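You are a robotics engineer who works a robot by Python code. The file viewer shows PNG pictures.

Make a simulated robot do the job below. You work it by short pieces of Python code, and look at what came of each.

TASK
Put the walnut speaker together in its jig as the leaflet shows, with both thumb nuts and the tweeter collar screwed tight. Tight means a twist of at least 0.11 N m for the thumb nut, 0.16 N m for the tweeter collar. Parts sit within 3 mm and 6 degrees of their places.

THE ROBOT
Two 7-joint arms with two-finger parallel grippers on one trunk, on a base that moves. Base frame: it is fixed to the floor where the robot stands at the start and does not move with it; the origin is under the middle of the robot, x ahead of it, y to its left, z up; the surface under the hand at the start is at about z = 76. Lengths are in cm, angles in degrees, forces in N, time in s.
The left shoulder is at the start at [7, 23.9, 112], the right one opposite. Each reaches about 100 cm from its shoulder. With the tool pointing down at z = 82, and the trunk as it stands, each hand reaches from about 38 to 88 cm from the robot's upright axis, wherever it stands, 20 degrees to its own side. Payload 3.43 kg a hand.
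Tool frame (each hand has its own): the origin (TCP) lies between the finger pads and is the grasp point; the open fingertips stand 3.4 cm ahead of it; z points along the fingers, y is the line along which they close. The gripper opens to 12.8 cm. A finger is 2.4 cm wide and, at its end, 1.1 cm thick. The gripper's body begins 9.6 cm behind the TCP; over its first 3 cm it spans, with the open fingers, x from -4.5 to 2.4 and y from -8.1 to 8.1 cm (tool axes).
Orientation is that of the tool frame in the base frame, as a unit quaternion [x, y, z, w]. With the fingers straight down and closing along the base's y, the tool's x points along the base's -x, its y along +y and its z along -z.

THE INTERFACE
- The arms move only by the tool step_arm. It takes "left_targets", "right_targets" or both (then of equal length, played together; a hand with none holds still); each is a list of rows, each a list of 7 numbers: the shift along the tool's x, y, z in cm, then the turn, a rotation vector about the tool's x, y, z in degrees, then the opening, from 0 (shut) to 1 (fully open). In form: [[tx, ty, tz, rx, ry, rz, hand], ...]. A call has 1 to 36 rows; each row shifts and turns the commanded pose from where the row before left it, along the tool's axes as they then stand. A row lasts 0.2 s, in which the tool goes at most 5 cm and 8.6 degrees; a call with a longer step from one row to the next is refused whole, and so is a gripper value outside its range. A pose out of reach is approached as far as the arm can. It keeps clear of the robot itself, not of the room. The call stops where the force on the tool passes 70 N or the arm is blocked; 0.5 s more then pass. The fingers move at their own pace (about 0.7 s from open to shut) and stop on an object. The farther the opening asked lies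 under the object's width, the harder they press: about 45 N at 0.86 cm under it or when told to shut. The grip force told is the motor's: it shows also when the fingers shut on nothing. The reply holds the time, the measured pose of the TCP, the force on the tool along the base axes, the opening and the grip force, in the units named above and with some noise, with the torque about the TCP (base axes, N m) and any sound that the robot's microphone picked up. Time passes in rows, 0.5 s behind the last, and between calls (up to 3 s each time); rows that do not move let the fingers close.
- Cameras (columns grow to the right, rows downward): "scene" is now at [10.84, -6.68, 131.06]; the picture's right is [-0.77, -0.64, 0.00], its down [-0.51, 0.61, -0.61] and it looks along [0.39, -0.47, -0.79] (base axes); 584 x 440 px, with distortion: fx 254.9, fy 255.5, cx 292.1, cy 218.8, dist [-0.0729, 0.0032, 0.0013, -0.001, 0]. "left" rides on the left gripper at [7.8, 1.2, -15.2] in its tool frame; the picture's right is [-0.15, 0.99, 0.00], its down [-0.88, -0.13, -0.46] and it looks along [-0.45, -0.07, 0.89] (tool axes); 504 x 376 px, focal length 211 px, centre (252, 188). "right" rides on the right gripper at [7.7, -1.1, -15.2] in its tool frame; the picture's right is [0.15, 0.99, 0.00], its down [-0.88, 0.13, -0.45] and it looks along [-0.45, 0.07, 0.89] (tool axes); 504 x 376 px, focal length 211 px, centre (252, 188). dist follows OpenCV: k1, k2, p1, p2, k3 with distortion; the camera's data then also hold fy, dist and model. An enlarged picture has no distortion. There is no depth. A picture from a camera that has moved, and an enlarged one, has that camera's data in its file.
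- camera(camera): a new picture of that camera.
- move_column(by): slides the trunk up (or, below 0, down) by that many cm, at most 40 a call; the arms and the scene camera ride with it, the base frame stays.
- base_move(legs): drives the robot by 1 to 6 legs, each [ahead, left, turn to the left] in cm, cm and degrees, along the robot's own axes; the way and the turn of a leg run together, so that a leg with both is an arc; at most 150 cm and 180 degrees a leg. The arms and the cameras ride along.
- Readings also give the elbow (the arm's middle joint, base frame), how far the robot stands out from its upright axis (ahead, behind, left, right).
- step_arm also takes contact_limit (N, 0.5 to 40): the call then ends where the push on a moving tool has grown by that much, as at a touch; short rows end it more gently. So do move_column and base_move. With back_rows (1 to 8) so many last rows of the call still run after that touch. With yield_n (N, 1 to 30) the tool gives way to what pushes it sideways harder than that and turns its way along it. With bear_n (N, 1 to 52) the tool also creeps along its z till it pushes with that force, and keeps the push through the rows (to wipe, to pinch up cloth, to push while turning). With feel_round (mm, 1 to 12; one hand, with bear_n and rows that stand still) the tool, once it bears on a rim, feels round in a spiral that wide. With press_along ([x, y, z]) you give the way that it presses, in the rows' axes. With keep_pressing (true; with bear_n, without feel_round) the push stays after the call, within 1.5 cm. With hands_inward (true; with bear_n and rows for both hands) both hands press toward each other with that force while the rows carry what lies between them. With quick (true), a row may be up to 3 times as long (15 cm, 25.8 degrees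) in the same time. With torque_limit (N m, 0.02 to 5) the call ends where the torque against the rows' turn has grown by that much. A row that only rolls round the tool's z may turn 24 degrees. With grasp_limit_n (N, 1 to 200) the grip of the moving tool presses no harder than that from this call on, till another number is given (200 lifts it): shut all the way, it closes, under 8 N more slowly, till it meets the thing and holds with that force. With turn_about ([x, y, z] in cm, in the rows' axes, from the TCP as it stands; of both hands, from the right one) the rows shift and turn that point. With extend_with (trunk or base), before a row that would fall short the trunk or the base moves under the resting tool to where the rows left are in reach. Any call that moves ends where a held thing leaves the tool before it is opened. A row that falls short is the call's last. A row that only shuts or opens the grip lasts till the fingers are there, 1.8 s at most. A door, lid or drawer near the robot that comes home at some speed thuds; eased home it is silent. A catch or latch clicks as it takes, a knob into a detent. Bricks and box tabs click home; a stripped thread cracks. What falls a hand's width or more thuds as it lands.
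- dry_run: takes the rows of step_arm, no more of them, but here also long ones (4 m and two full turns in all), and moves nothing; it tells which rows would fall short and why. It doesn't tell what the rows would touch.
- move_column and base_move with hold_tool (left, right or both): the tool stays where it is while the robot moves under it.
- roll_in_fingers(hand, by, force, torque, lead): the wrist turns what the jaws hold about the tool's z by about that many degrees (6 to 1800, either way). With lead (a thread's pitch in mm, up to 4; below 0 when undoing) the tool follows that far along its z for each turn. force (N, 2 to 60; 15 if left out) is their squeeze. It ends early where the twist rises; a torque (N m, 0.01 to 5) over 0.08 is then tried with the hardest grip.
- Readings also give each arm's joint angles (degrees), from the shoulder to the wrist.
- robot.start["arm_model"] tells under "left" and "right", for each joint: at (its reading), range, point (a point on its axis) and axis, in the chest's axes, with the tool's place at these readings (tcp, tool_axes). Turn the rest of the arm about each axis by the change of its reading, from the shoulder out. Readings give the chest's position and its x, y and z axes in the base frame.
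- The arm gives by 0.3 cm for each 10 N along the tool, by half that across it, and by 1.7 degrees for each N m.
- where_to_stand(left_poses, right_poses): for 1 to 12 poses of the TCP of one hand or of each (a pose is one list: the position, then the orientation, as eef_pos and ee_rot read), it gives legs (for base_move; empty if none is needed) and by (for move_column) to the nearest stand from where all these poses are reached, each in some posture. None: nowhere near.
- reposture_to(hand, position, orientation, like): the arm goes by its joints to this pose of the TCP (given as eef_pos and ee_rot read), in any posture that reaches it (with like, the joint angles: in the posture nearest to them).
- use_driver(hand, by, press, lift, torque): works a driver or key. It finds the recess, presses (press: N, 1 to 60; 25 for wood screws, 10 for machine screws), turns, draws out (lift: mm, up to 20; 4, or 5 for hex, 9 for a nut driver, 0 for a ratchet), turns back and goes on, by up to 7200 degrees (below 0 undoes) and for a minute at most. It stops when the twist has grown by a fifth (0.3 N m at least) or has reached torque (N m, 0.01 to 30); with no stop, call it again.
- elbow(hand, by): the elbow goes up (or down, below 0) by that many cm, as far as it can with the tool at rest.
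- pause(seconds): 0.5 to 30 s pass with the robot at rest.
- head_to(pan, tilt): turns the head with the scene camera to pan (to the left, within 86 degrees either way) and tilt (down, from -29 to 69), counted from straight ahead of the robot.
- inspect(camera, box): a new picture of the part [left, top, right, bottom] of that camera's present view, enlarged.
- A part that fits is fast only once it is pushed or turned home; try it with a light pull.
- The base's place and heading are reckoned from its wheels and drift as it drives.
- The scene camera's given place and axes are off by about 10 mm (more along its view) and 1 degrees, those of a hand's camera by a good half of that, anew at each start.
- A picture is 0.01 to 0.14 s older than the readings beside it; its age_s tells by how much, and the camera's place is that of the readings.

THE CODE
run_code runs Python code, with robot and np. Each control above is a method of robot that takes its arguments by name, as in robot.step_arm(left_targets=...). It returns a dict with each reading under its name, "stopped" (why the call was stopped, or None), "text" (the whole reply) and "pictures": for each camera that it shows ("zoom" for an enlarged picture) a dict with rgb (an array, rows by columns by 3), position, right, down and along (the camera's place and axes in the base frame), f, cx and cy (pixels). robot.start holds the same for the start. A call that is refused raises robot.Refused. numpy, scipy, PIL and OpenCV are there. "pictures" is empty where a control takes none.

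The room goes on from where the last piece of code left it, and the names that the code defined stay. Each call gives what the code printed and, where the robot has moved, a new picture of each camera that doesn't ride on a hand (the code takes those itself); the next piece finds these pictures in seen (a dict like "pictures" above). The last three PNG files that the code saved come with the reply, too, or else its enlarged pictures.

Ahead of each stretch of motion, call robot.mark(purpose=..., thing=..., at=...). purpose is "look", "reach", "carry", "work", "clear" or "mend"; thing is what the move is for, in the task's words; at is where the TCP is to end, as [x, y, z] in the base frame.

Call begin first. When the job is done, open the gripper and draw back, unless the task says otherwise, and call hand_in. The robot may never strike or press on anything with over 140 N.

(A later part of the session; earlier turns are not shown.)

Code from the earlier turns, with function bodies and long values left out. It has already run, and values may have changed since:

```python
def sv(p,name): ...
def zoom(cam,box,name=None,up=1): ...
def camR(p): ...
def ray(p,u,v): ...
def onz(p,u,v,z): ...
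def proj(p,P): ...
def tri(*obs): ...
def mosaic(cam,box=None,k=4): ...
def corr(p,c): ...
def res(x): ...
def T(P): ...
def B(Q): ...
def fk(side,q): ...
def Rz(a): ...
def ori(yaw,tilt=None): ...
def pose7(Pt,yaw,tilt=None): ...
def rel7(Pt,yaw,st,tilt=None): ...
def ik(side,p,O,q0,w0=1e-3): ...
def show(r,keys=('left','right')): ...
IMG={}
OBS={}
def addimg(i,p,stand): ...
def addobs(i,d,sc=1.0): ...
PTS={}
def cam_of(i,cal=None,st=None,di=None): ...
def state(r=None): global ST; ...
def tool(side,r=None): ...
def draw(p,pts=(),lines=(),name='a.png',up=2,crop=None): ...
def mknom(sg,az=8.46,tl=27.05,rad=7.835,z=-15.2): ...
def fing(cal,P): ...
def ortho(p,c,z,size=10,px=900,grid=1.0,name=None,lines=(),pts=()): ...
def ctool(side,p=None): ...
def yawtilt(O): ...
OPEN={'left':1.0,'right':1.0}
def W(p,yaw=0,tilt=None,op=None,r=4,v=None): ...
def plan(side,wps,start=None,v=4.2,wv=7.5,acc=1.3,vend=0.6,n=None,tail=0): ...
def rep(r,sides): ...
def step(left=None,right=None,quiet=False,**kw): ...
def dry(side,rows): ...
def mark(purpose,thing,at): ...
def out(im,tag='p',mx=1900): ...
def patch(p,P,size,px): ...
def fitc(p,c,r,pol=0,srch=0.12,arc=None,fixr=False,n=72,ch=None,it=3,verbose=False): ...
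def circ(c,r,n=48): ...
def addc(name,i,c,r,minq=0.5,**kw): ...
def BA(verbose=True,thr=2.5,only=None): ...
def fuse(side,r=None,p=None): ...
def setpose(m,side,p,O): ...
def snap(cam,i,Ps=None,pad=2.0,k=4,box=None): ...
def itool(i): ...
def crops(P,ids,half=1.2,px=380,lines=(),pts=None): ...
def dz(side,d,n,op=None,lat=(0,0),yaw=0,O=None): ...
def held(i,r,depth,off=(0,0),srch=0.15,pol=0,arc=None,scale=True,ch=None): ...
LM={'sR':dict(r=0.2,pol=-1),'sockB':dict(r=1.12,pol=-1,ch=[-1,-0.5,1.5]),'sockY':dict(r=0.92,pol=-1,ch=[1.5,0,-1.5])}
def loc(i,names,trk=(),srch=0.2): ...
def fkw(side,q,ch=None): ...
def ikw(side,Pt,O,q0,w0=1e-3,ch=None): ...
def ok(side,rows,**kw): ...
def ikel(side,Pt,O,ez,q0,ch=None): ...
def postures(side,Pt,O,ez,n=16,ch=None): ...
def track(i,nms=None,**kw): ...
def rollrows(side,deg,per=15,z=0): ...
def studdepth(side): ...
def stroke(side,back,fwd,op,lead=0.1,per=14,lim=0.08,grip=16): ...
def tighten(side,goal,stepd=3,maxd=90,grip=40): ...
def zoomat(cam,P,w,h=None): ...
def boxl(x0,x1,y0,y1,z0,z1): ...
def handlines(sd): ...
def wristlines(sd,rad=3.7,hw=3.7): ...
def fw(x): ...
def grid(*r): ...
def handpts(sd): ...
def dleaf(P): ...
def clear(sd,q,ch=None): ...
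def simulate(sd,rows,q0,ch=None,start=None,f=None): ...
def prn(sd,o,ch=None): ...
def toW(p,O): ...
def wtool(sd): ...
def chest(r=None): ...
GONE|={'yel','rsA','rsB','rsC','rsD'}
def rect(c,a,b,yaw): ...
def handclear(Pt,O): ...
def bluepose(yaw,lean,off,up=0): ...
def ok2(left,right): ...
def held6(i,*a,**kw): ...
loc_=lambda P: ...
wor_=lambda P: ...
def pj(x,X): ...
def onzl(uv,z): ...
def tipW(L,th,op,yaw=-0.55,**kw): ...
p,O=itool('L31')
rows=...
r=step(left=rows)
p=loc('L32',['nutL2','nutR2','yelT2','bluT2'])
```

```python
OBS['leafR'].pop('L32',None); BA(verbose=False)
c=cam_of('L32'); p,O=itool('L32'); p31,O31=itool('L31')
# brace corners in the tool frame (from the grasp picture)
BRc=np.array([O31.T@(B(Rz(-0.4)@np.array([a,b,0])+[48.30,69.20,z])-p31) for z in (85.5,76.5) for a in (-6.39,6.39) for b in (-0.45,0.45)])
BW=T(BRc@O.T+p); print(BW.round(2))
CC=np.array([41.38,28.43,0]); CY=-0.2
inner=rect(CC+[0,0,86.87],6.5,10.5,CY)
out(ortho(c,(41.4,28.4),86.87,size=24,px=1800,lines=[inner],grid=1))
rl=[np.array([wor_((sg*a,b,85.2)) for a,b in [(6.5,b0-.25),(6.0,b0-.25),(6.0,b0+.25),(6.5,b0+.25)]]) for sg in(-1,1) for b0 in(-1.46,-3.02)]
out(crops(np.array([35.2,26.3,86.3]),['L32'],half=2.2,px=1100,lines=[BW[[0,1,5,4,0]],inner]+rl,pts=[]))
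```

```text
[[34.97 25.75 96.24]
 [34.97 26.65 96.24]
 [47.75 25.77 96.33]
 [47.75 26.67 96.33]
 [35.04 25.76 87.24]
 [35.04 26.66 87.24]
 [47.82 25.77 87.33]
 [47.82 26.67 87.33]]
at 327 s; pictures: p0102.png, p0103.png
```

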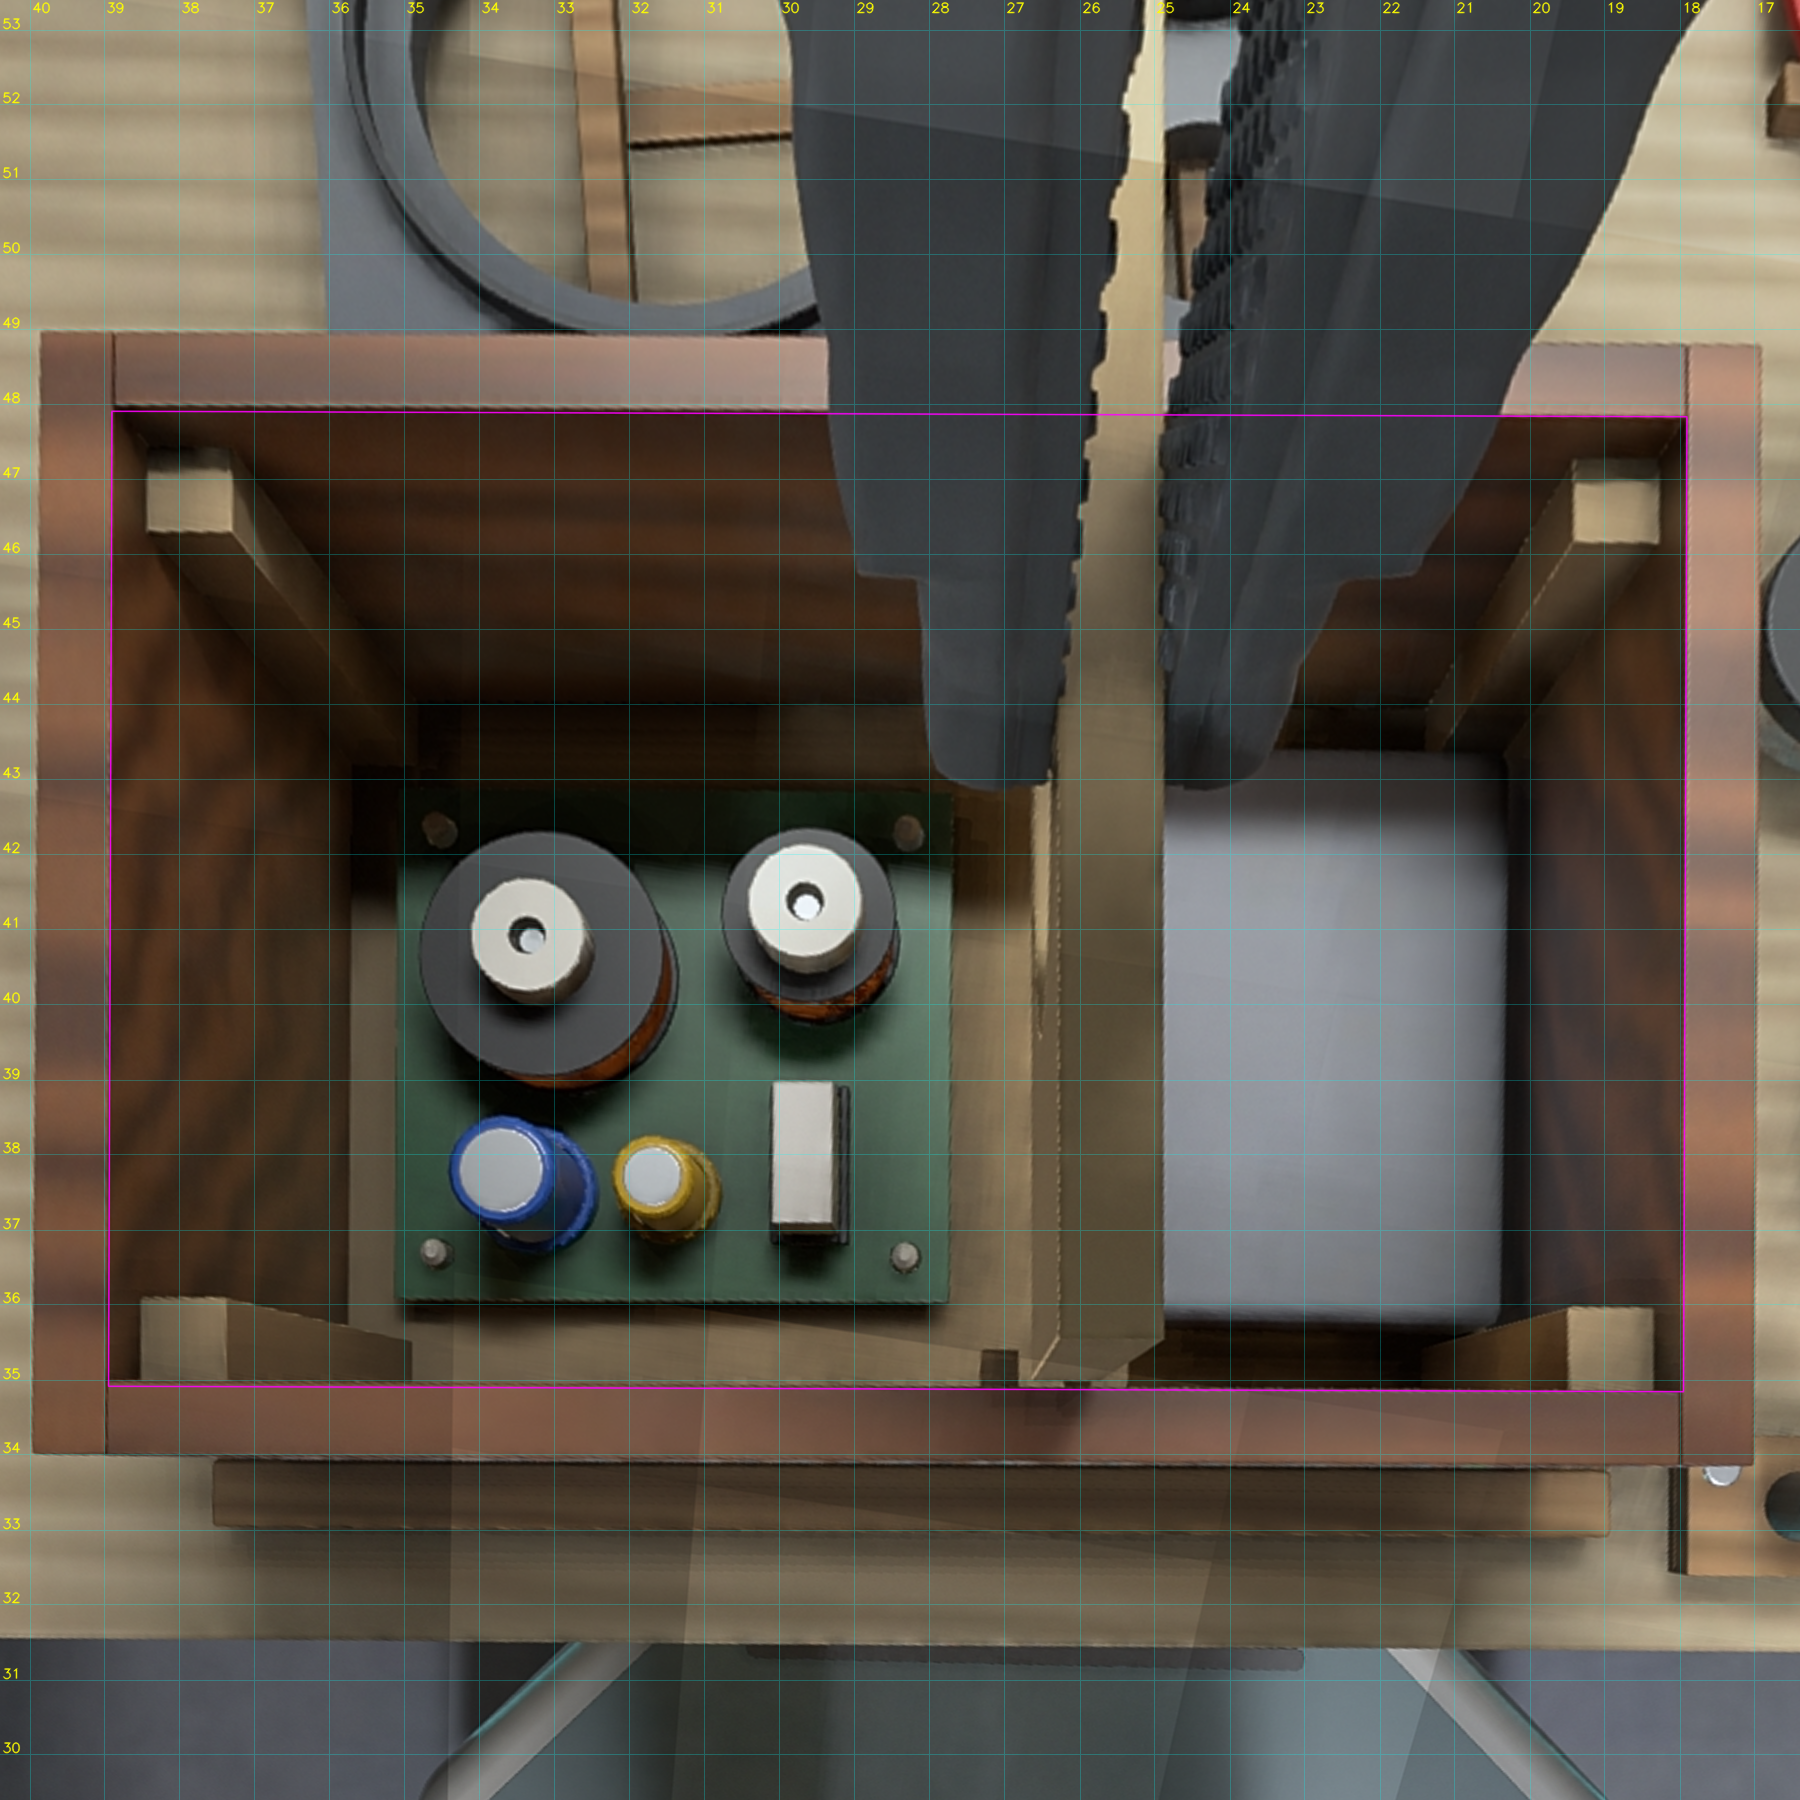

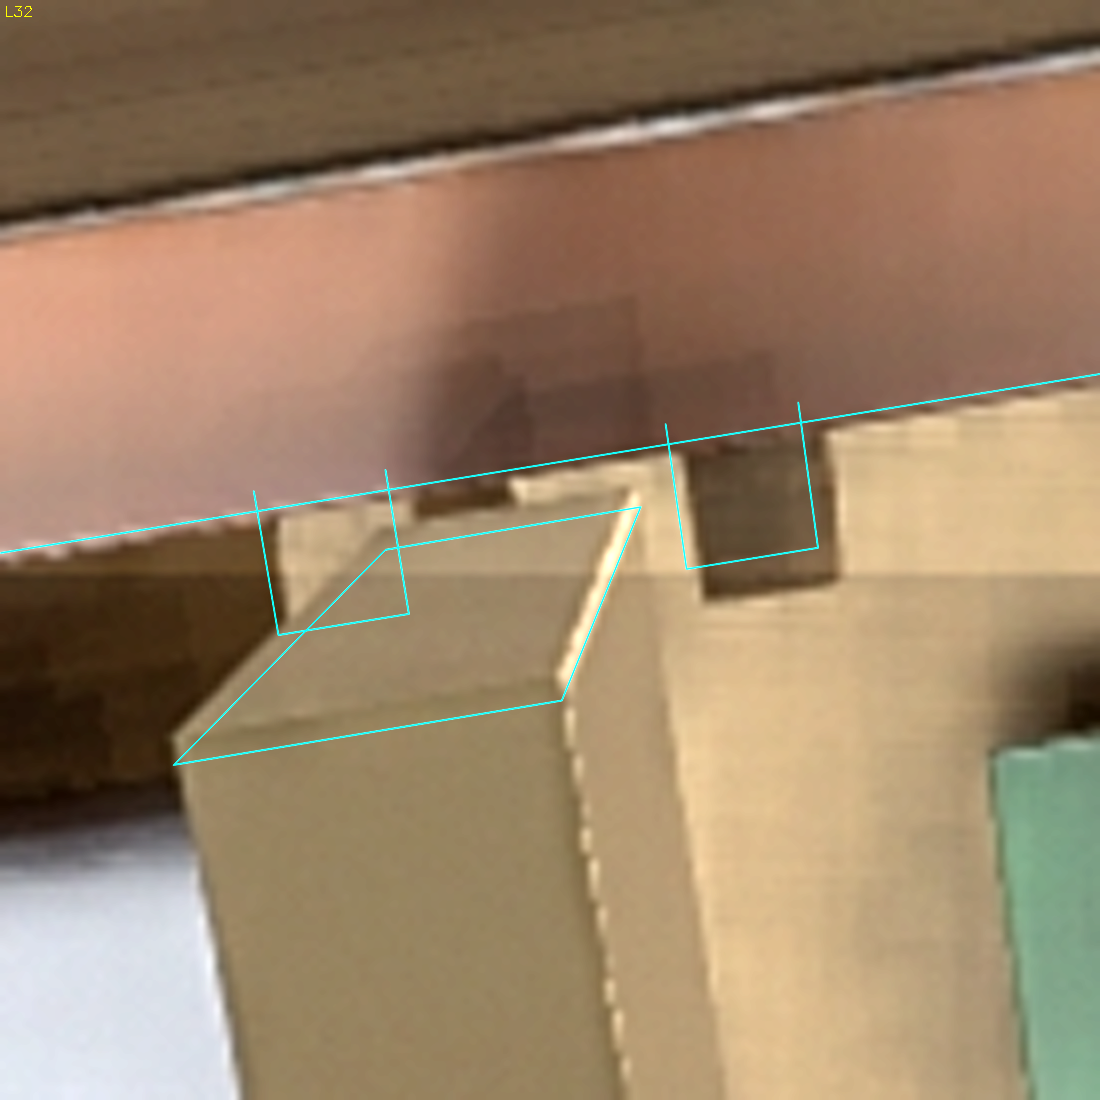

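```python
CC=np.array([41.41,28.44,0]); CY=-0.42
rows=plan('left',[W((41.55,26.25,97.55),-0.42,tilt=(0.13,0.25,0),r=0,v=0.15),W((41.55,26.25,94.8),-0.42,tilt=(0.13,0.25,0))],start=itool('L32'),v=0.4,wv=0.5,vend=0.4)
print(len(rows))
r=step(left=ok('left',rows),contact_limit=4)
snap('left','L33'); p=loc('L33',['nutL2','nutR2','yelT2','bluT2'],trk=['dome','ps1','ps2','bhBL'])
c=cam_of('L33'); p,O=itool('L33'); BW=T(BRc@O.T+p)+[-0.07,0,0]; print(BW.round(2))
inner=rect(CC+[0,0,86.87],6.5,10.5,CY)
rl=[np.array([wor_((sg*a,b,85.2)) for a,b in [(6.5,b0-.25),(5.9,b0-.25),(5.9,b0+.25),(6.5,b0+.25)]]) for sg in(-1,1) for b0 in(-1.42,-2.98)]
out(crops(np.array([35.2,26.3,86.3]),['L33'],half=2.2,px=1100,lines=[BW[[0,1,5,4,0]],inner]+rl,pts=[]))
```

```text
11
t 329.8 stopped: None ["left joints allow a turn about the tool's z of: [140.0, -250.0]"] chest z 135.69
  left [41.78 26.2  94.93] yaw -0.55 tilt [0.12 0.43] eef [41.79 26.25 94.85] F [-0.2 -0.3 -0.4] M [-0.01  0.01 -0.01] op 0.79 g 32.8 q [77, 14, -110, 130, -115, 81, -59] elb [ 56.  56. 125.]
nutL2 L33 [42.614 34.814 80.581] 0.312 0.83
nutR2 L33 [43.157 30.202 80.648] 0.308 0.85
yelT2 L33 [38.704 32.849 79.986] 0.501 1.0
bluT2 L33 [38.718 35.24  80.591] 0.689 1.0
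[('dome', 0.97, -0.04, 0.1)]
L33 tool [41.515 26.278 94.929] -0.32 [ 0.11  0.42 -0.  ] DIM [ 0.01  0.03 -0.02 -0.03  0.01 -0.04]
[[34.94 25.87 93.51]
 [34.94 26.77 93.51]
 [47.72 25.8  93.48]
 [47.72 26.7  93.48]
 [34.92 25.87 84.51]
 [34.92 26.77 84.51]
 [47.7  25.8  84.48]
 [47.7  26.7  84.48]]
at 330 s; pictures: scene, p0104.png
```

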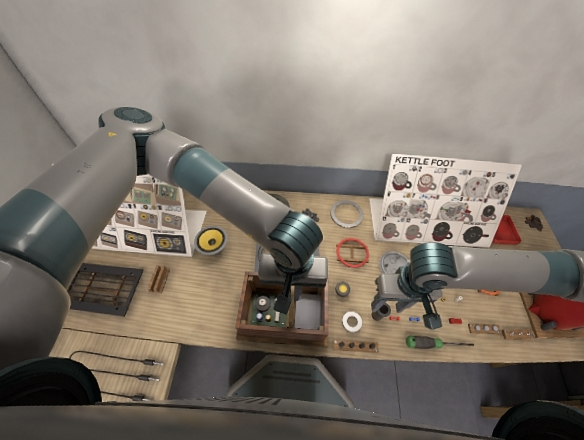

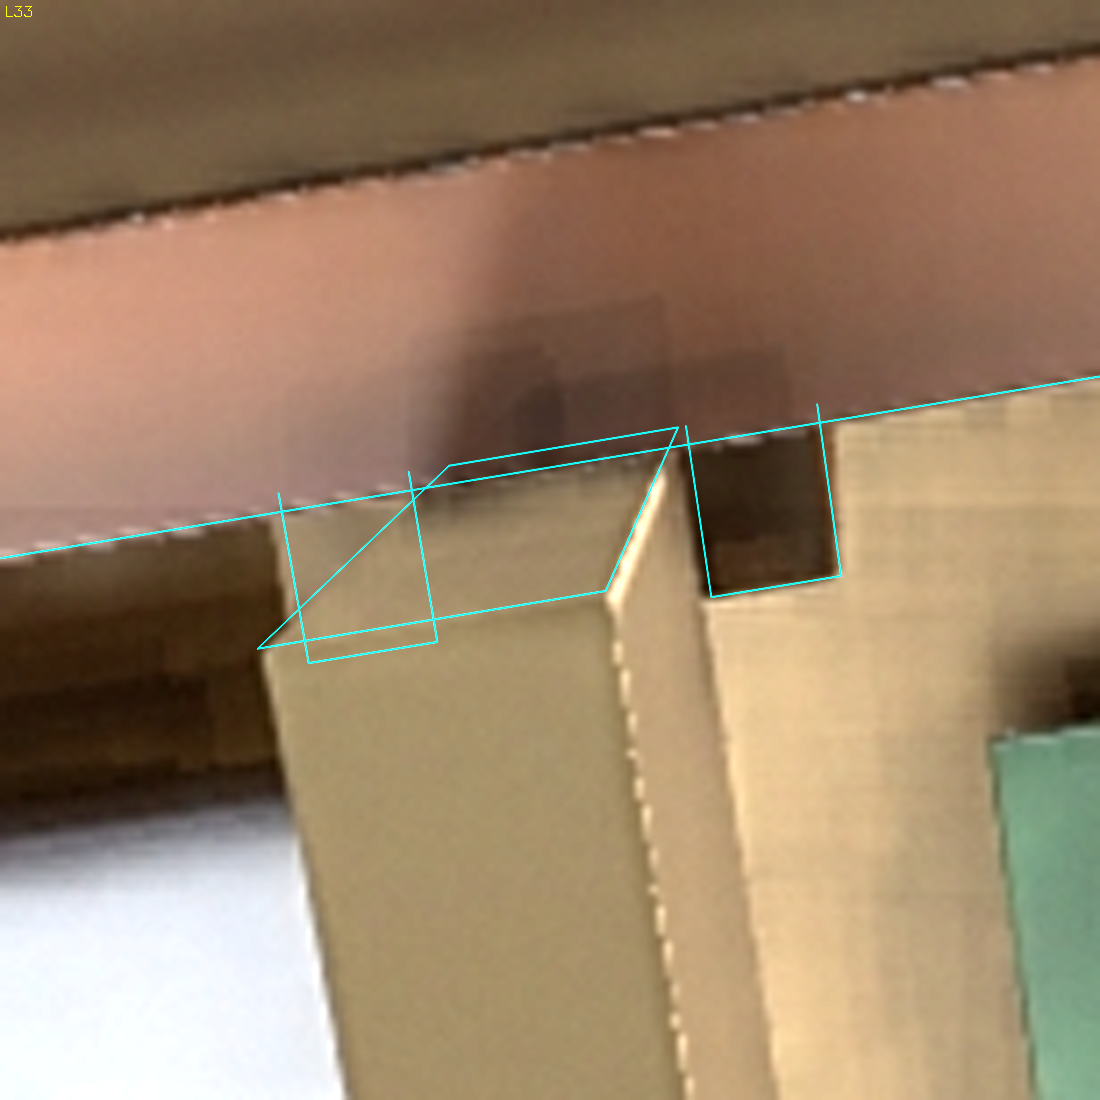

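```python
O=itool('L33')[1]
r=step(left=dz('left',6.9,14,lat=(0.04,-0.02),O=O)+dz('left',1.3,7,O=O),contact_limit=12)
snap('left','L34'); p=loc('L34',['nutL2','nutR2','yelT2','bluT2'],trk=['ps1','ps2'])
c=cam_of('L34'); p,O=itool('L34'); BW=T(BRc@O.T+p)+[-0.07,0,0]; print(BW.round(2))
out(IMG['L34'])
```

```text
t 334.6 stopped: stopped in row 21 (left hand): the force on the tool changed by as much as was asked; the commanded pose now lies on the row's line, as far along as the tool got ["left joints allow a turn about the tool's z of: [130.0, -270.0]", "stopped in row 21 (left hand): the force on the tool changed by as much as was asked; the commanded pose now lies on the row's line, as far along as the tool got"] chest z 135.64
  left [41.87 26.05 87.36] yaw -0.55 tilt [0.23 0.29] eef [41.9  26.21 87.4 ] F [ 0.2 -0.4  0. ] M [-0.02 -0.03  0.01] op 0.79 g 33.2 q [71, 14, -115, 123, -123, 77, -62] elb [ 55.  56. 120.]
nutL2 L34 [42.666 34.775 80.568] 0.31 0.79
nutR2 L34 [43.198 30.156 80.649] 0.31 0.78
yelT2 L34 [38.753 32.801 79.979] 0.497 1.0
bluT2 L34 [38.764 35.193 80.588] 0.689 1.0
[]
L34 tool [41.575 26.226 87.394] -0.31 [ 0.22  0.33 -0.  ] DIM [ 0.04 -0.01 -0.02  0.    0.02  0.  ]
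[[35.   25.82 85.96]
 [35.01 26.72 85.96]
 [47.78 25.75 85.95]
 [47.78 26.65 85.95]
 [34.99 25.83 76.96]
 [35.   26.73 76.96]
 [47.77 25.77 76.95]
 [47.78 26.67 76.95]]
at 335 s; pictures: scene, p0105.png
```

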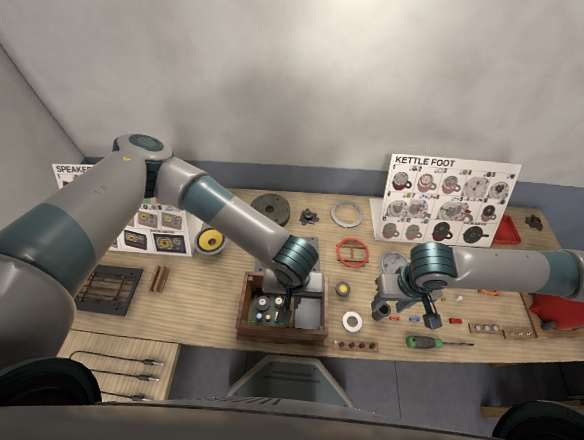

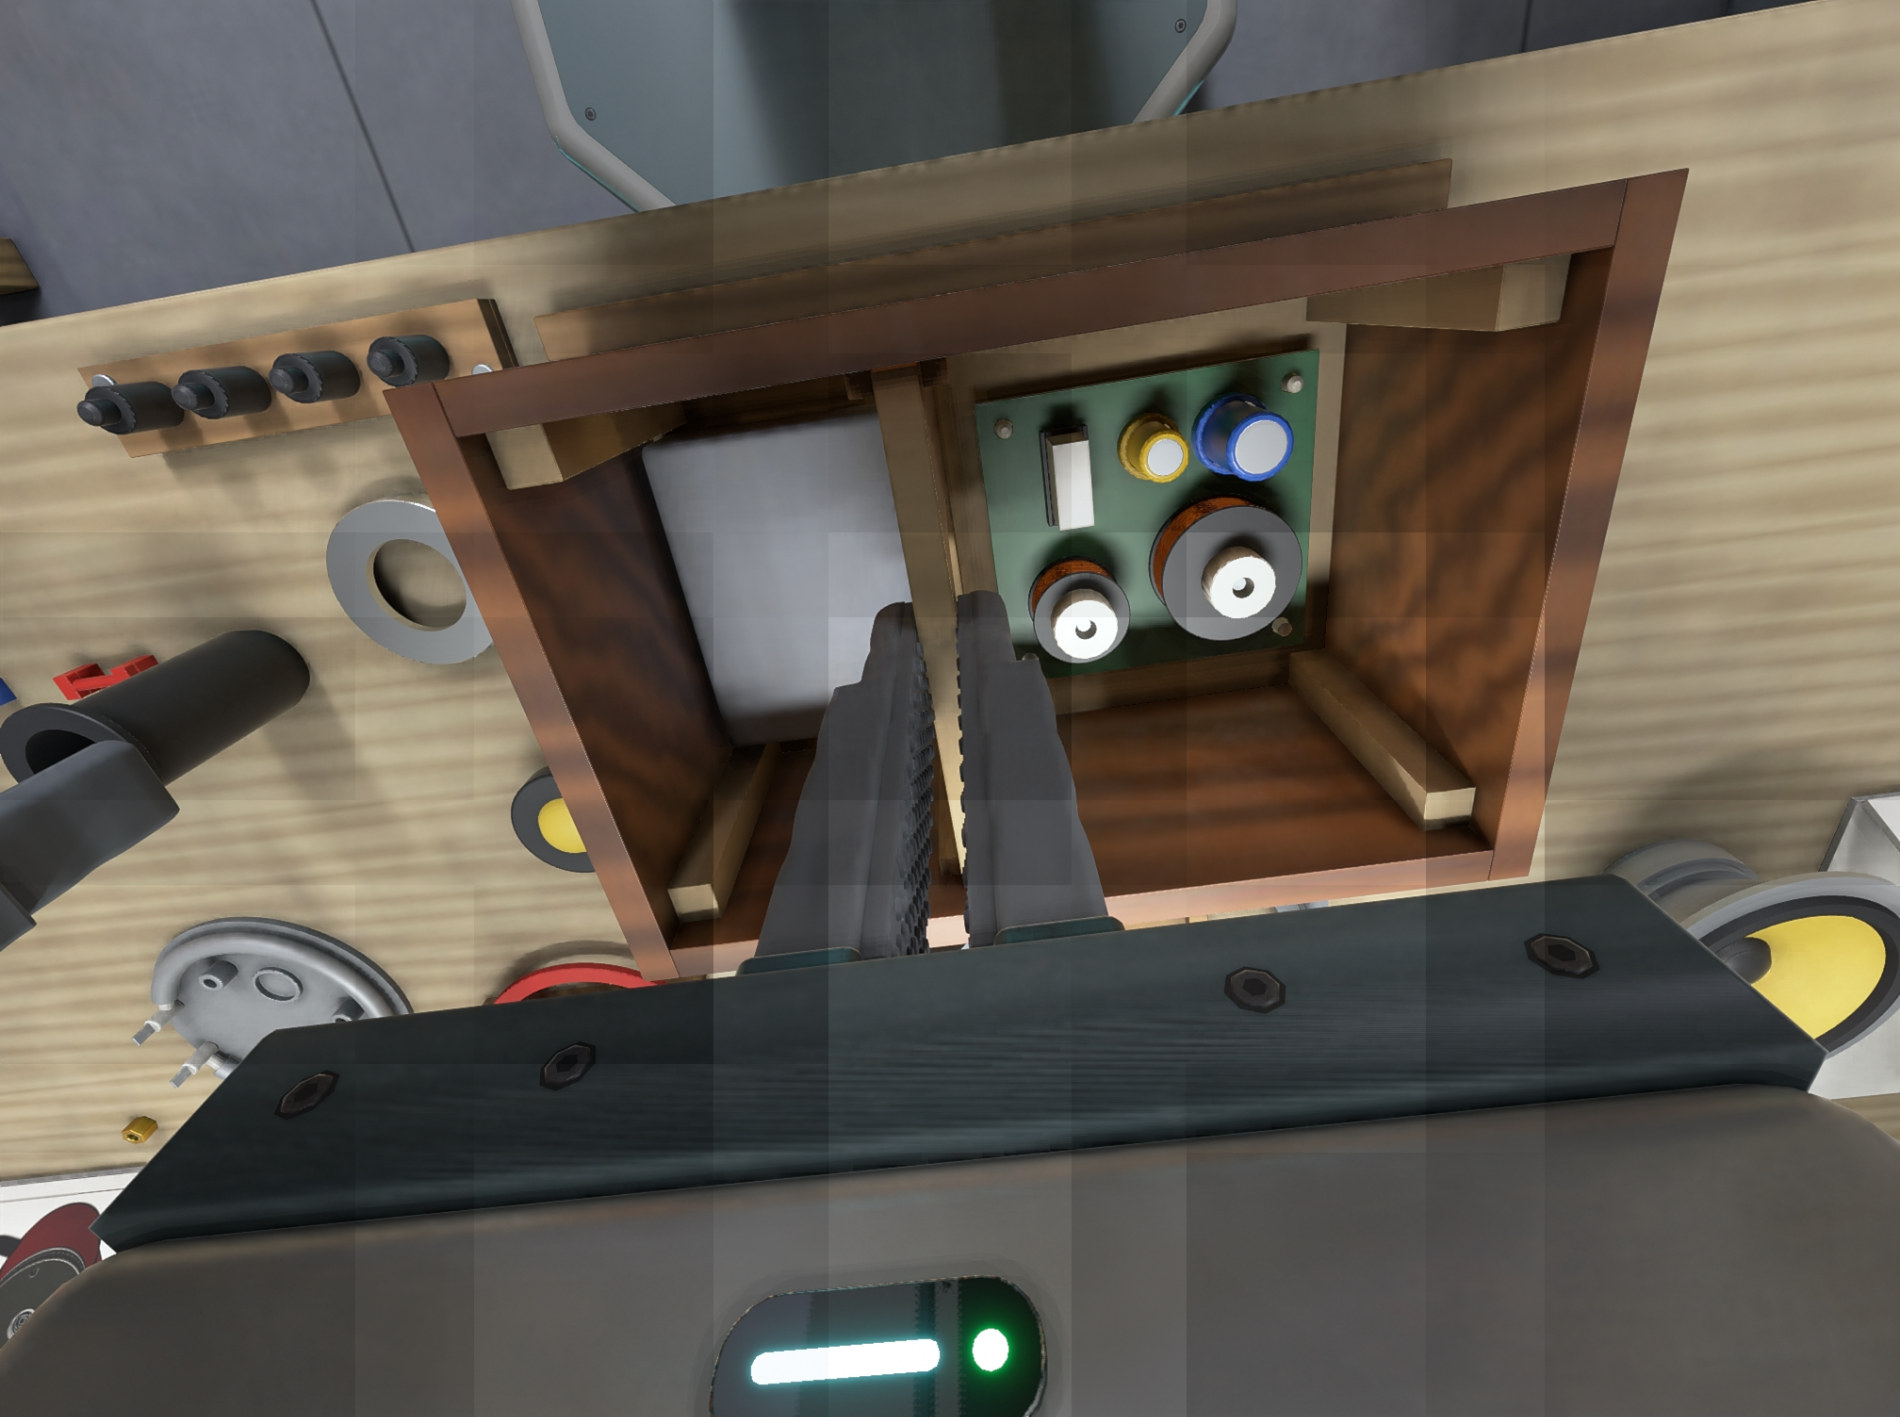

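```python
zt=77.9
for nm_,c0,r0,z in [('woofer hole',(59.35,32.9),4.62,zt),('port hole',(56.35,23.25),1.65,zt),('tw hole',(62.2,23.5),1.8,zt)]:
    for i in ['S6','S7','R16','L29']:
        cc,rr,q=fitc(cam_of(i),(*c0,z),r0,srch=0.2); print(nm_,i,cc.round(2),round(rr,3),round(q,2))
H=np.array([T(PTS[n]) for n in ['bhFL','bhFR','bhBR','bhBL']]); print(H.mean(0), np.degrees(np.arctan2(*(H[1]-H[0]+H[2]-H[3])[:2]*[1,-1])))
ims=[]
for z in (78.4,78.9):
    ims.append(np.hstack([ortho(cam_of(i),(59.8,29),z,size=21,px=630) for i in ['S7','R16','L29']]))
out(np.vstack(ims))
```

```text
woofer hole S6 [59.32 32.9  77.9 ] 4.636 0.74
woofer hole S7 [59.33 32.88 77.9 ] 4.634 0.74
woofer hole R16 [59.37 32.95 77.9 ] 4.641 0.86
woofer hole L29 [59.35 32.91 77.9 ] 4.627 0.85
port hole S6 [56.36 23.29 77.9 ] 1.624 0.79
port hole S7 [56.35 23.27 77.9 ] 1.635 0.83
port hole R16 [56.39 23.34 77.9 ] 1.628 0.9
port hole L29 [56.37 23.34 77.9 ] 1.622 0.86
tw hole S6 [62.13 23.47 77.9 ] 1.849 0.72
tw hole S7 [62.14 23.45 77.9 ] 1.843 0.75
tw hole R16 [62.2  23.53 77.9 ] 1.83 0.58
tw hole L29 [62.17 23.51 77.9 ] 1.832 0.54
[59.6156171  28.89692067 77.91184976] 3.8312568417469004
at 335 s; pictures: p0106.png
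```

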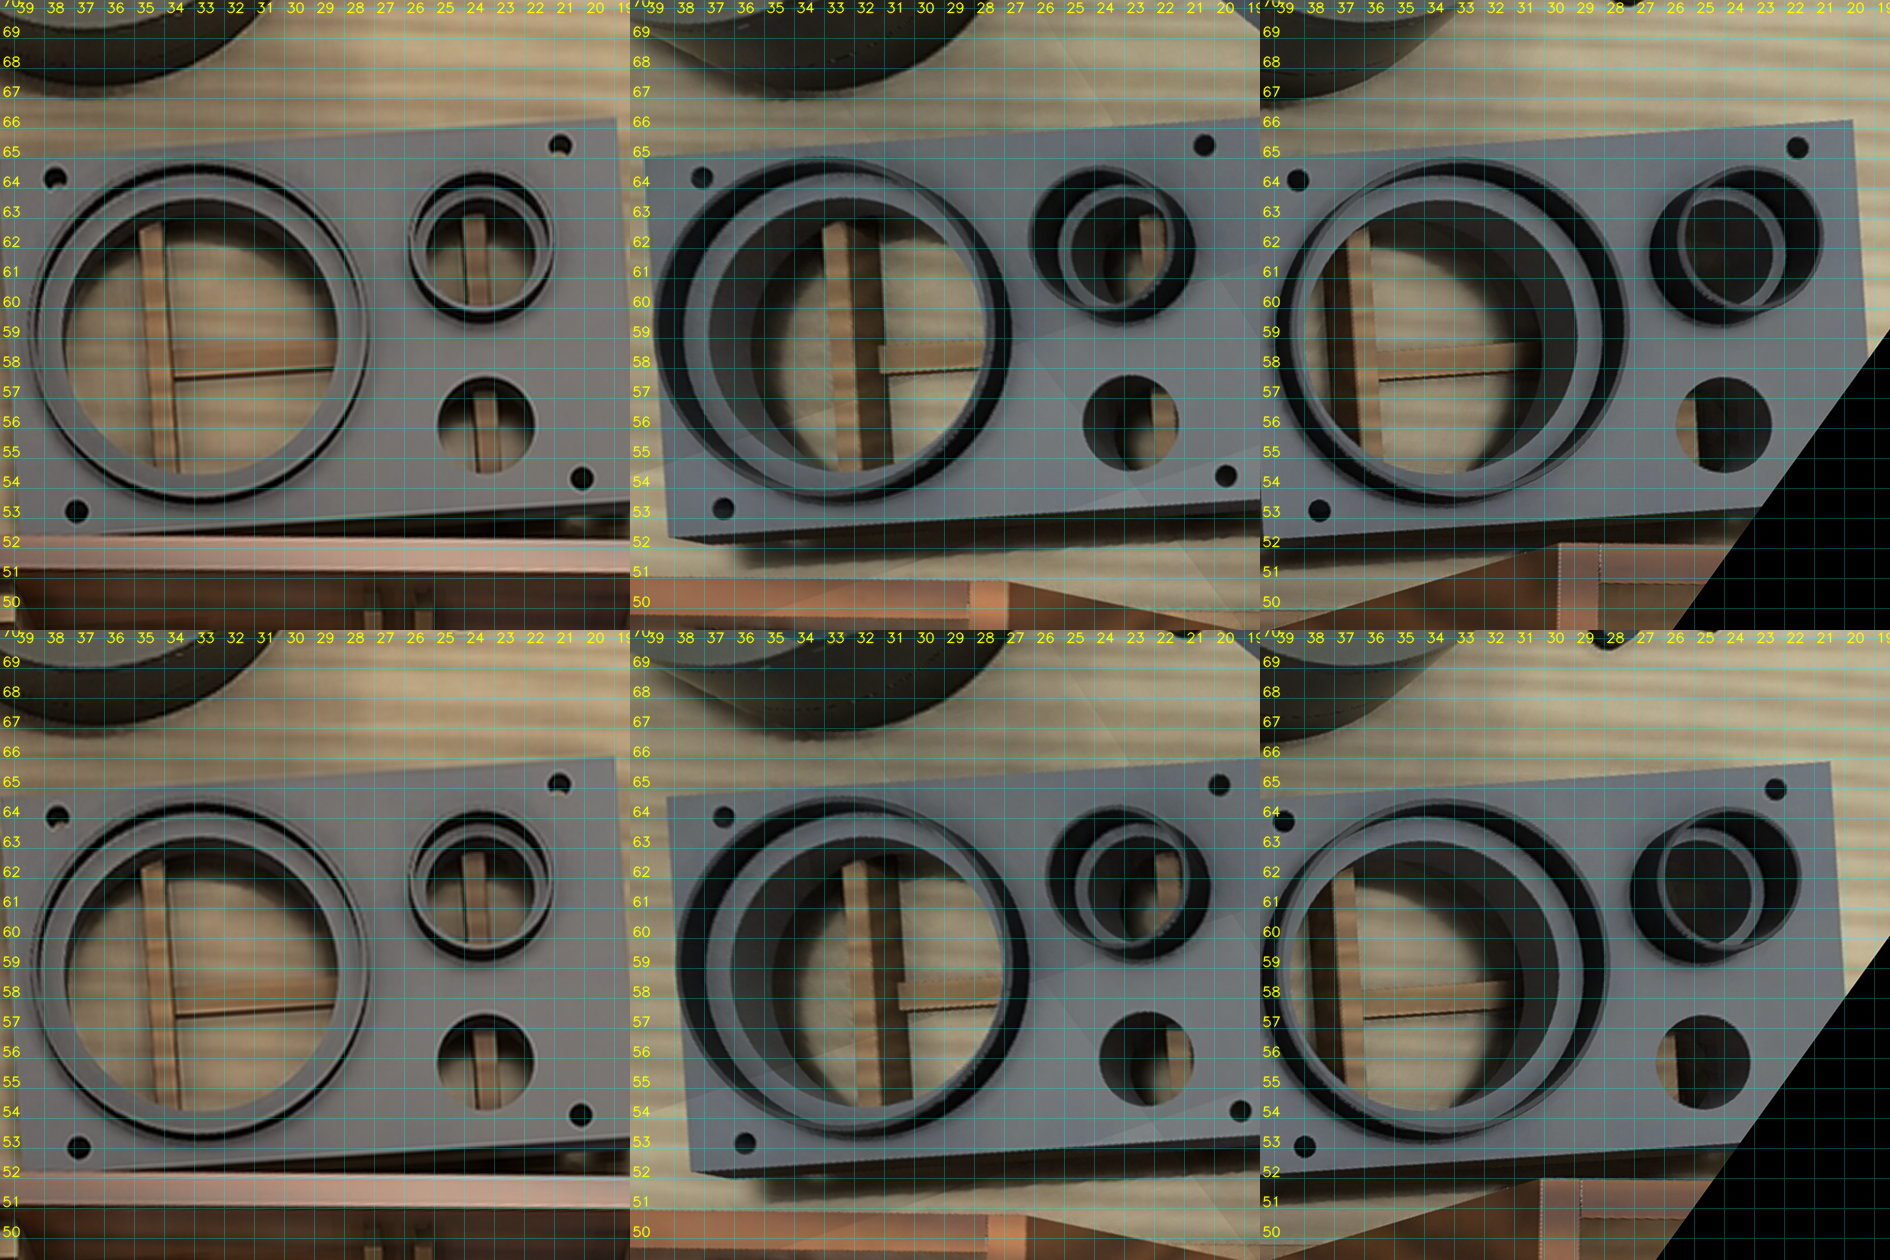

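```python
mark('reach','baffle',(57.36,26.5,80.5))
OPEN['left']=2.4/12.8
rows=[[0,0,0,0,0,0,2.4/12.8]]+plan('left',[W((41.6,26.23,92.8),-0.4,op=4,r=2.5),W((55.5,26.45,92.5),-15,op=5.6,r=5),W((57.36,26.5,82.3),-17.25,op=5.6)],start=itool('L34'))
prn('left',simulate('left',rows,r['left_joint angles']))
r=step(left=ok('left',rows))
snap('left','L35'); snap('scene','S9',box=[200,200,400,365])
for i in ['L35','S9']: print(track(i,srch=0.4))
BA(only=['L35','S9']); p,O=itool('L35'); print(T(p),yawtilt(O)); out(IMG['L35']); out(IMG['S9'])
```

```text
[41.3 26.4 87.6] [71, 14, -115, 123, -123, 77, -62] 0.0 [ 54.  56. 120.] [35.  21.6 42.7 42.6]
[41.3 26.4 88.9] [72, 14, -114, 125, -122, 78, -61] 0.0 [ 55.  56. 121.] [35.3 22.  42.7 42.6]
[41.4 26.4 91.3] [74, 14, -113, 127, -119, 79, -61] 0.0 [ 55.  56. 123.] [35.9 22.8 42.6 42.6]
[44.1 26.4 92.9] [77, 16, -111, 125, -115, 78, -67] 0.0 [ 56.  57. 125.] [35.1 23.5 39.8 39.9]
[47.9 26.5 92.9] [79, 17, -111, 120, -113, 75, -78] 0.0 [ 56.  58. 126.] [33.2 23.6 35.8 36.1]
[51.8 26.6 92.7] [80, 17, -111, 114, -110, 73, -88] 0.0 [ 56.  58. 127.] [31.4 23.6 31.8 32.2]
[55.  26.6 90.7] [79, 17, -112, 108, -109, 70, -98] 0.0 [ 56.  58. 127.] [29.9 22.7 28.5 29. ]
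[56.2 26.6 87.6] [77, 16, -113, 103, -110, 68, -101] 0.0 [ 56.  58. 125.] [29.1 21.3 27.4 27.8]
[56.6 26.6 85.2] [75, 16, -114, 100, -111, 66, -103] 0.0 [ 55.  57. 123.] [28.6 20.2 26.9 27.4]
[56.9 26.6 83.5] [73, 15, -114, 98, -112, 65, -105] 0.0 [ 55.  57. 122.] [28.2 19.6 26.6 27.1]
[57.1 26.6 82.6] [73, 15, -115, 96, -112, 64, -106] 0.0 [ 55.  57. 122.] [28.  19.3 26.4 26.9]
t 337.3 stopped: None ["left joints allow a turn about the tool's z of: [70.0, -320.0]"] chest z 135.66
  left [57.79 26.25 82.22] yaw -17.39 tilt [-0.19 -0.05] eef [57.67 26.43 82.22] F [-0.2 -0.7  0.5] M [-0.01 -0.01 -0.01] op 5.58 g 0.0 q [72, 15, -114, 96, -112, 64, -106] elb [ 55.  56. 122.]
[('bhBL', 1.0, 0.0, -0.02), ('bhBR', 1.0, -0.01, -0.04), ('bhFR', 0.99, -0.0, -0.04), ('k4', 0.99, 0.04, 0.0), ('kb1', 0.89, -0.28, -0.26), ('kb2', 0.93, -0.21, -0.33), ('bhFL', 0.99, -0.07, -0.04)]
[('bhBL', 0.99, 0.01, 0.01), ('bhFR', 0.99, 0.0, 0.02), ('k4', 1.0, 0.03, 0.02), ('ps1', 0.99, 0.01, -0.03), ('ps2', 0.95, 0.06, -0.03), ('kb1', 0.99, -0.0, 0.03), ('kb2', 0.99, 0.02, -0.03), ('kleafB', 0.97, 0.05, -0.01), ('bhFL', 0.99, -0.02, 0.02), ('dome', 0.99, -0.01, 0.0), ('yelT2', 0.99, -0.0, 0.01), ('bluT2', 0.97, 0.02, 0.01)]
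scene [ 0.201 -0.203  1.488 -0.283  0.512 -0.214] sd [0.06 0.08 0.06 0.06 0.05 0.05]
left [ 0.046  0.089  0.083 -0.357  0.222  0.301] sd [0.02 0.03 0.05 0.04 0.04 0.04]
right [ 0.3   -0.35  -0.598  0.351 -0.096 -0.126] sd [0.03 0.03 0.05 0.05 0.04 0.04]
stands {0: array([-0.43, -0.1 , -0.23]), 2: array([ 0.02, -0.1 ,  0.04]), 3: array([-0.2 , -0.14,  0.12]), 4: array([-0.2 ,  0.14,  0.19])} rms 0.53
L35 7 [-0.   -0.    0.02  0.11  0.06  0.11] []
S9 12 [-0.   -0.   -0.02 -0.    0.01  0.02] []
[57.41213869 26.46177489 82.18396796] (np.float64(-17.21223936790168), array([-0.06689652, -0.01404285,  0.        ]))
at 337 s; pictures: scene, p0107.png, p0108.png
```

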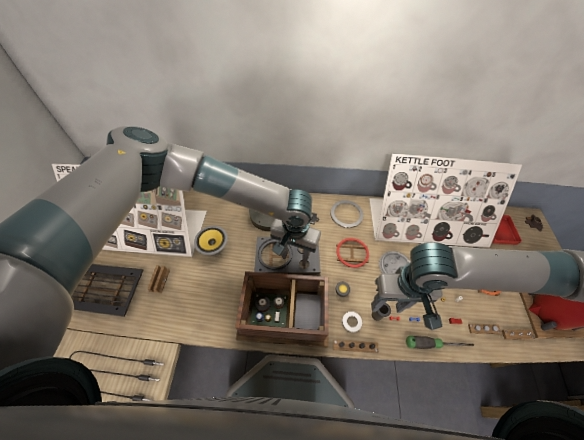

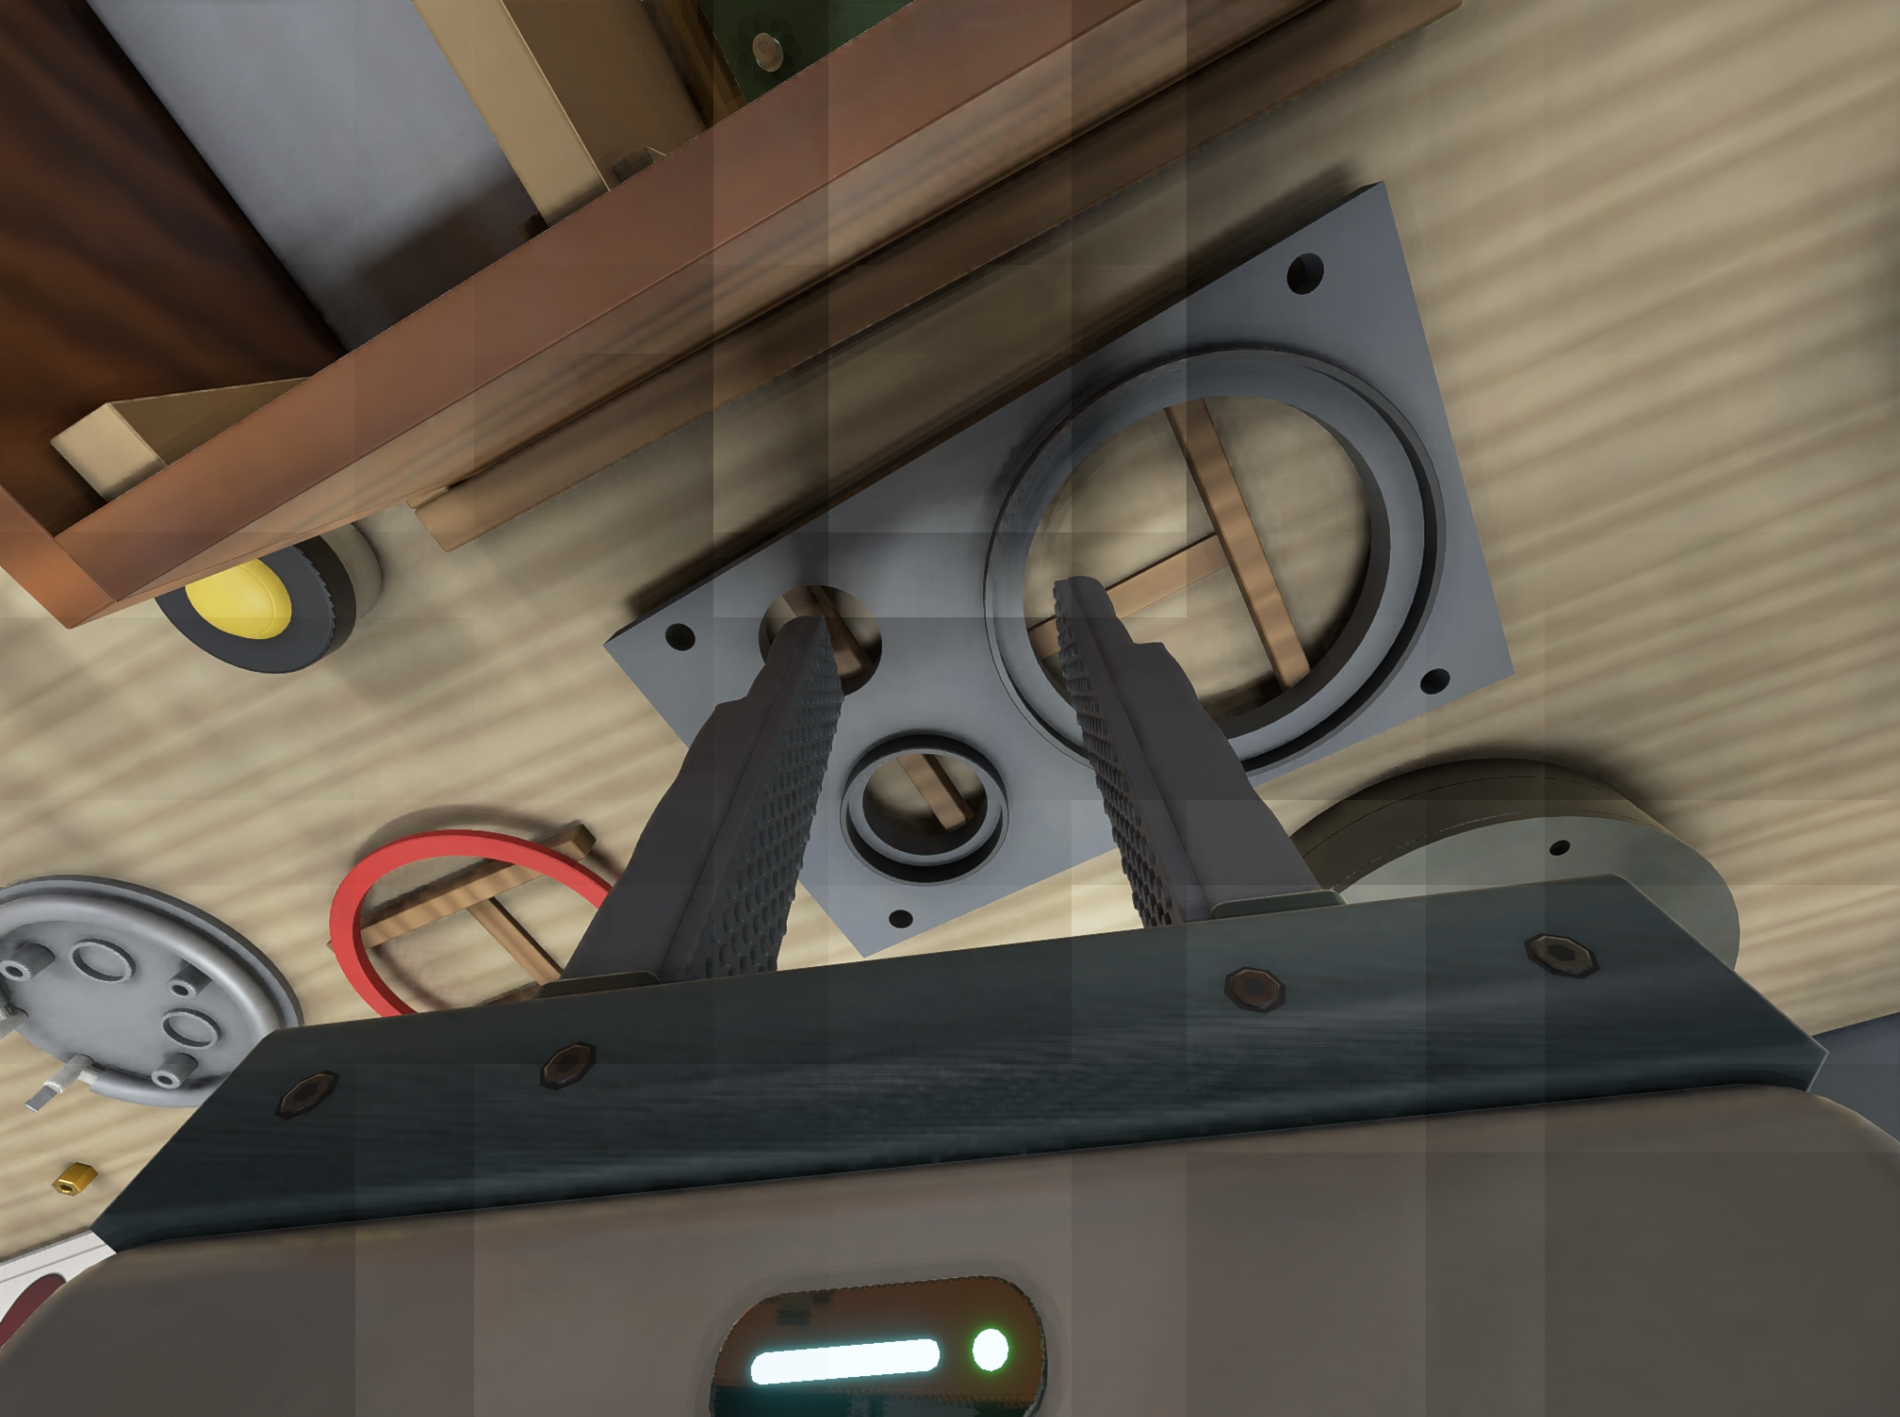

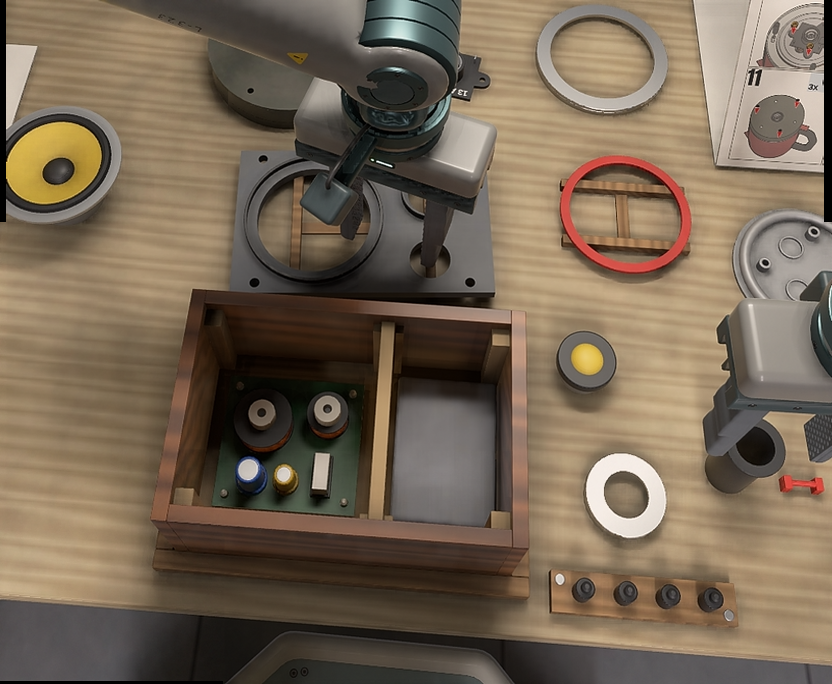

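```python
for n in ['kb1','kb2']: OBS[n].pop('L35',None)
GONE.update(['kb1','kb2','leafR','kleafB'])
BA(verbose=False); p,O=itool('L35'); print(T(p),yawtilt(O))
a=ortho(cam_of('S9'),(41.4,24),79.25,size=16,px=900,lines=[rect(wor_((0,-6.6,79.25)),5.0,3.55,CY)])
b=ortho(cam_of('S9'),(41.4,24),85.87,size=16,px=900,lines=[rect(wor_((0,-2.2,85.87)),6.39,0.45,CY),rect(wor_((5.9,-9.9,85.87)),0.6,0.6,CY)])
out(np.hstack([a,b]))
BC=np.array([59.62,28.90,77.91]); BY=3.83
bw=lambda a,b,z=0:BC+Rz(BY)@np.array([a,b,z])
c=cam_of('L35')
for nm_,l,r0,z in [('woofer hole',(0,4),4.63,0),('port hole',(-3.62,-5.36),1.63,0),('tw hole',(2.17,-5.57),1.84,0),('hFL',(-5.6,8.5),.39,0),('hFR',(-5.6,-8.5),.39,0),('hBR',(5.6,-8.5),.39,0),('hBL',(5.6,8.5),.39,0)]:
    cc,rr,q=fitc(c,bw(*l,z),r0,srch=0.15); print(nm_,cc.round(2),(Rz(-BY)@(cc-BC)).round(3),round(rr,3),round(q,2))
out(ortho(c,BC[:2],77.91,size=23,px=1800,lines=[rect(BC,6.42,10.42,BY)],pts=[T(p)]))
```

```text
[57.40096336 26.47675177 82.22748641] (np.float64(-17.24488861051959), array([-0.20474583, -0.00784963,  0.        ]))
woofer hole [59.34 32.91 77.91] [-0.008  4.017  0.   ] 4.634 0.65
port hole [56.38 23.3  77.91] [-3.61 -5.37  0.  ] 1.632 0.61
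tw hole [62.17 23.48 77.91] [ 2.186 -5.575  0.   ] 1.839 0.76
hFL [53.47 37.02 77.91] [-5.597  8.515  0.   ] 0.391 1.0
hFR [54.59 20.08 77.91] [-5.608 -8.465  0.   ] 0.39 1.0
hBR [65.76 20.81 77.91] [ 5.584 -8.478  0.   ] 0.384 1.0
hBL [64.63 37.76 77.91] [5.59  8.507 0.   ] 0.388 1.0
at 337 s; pictures: p0109.png, p0110.png
```

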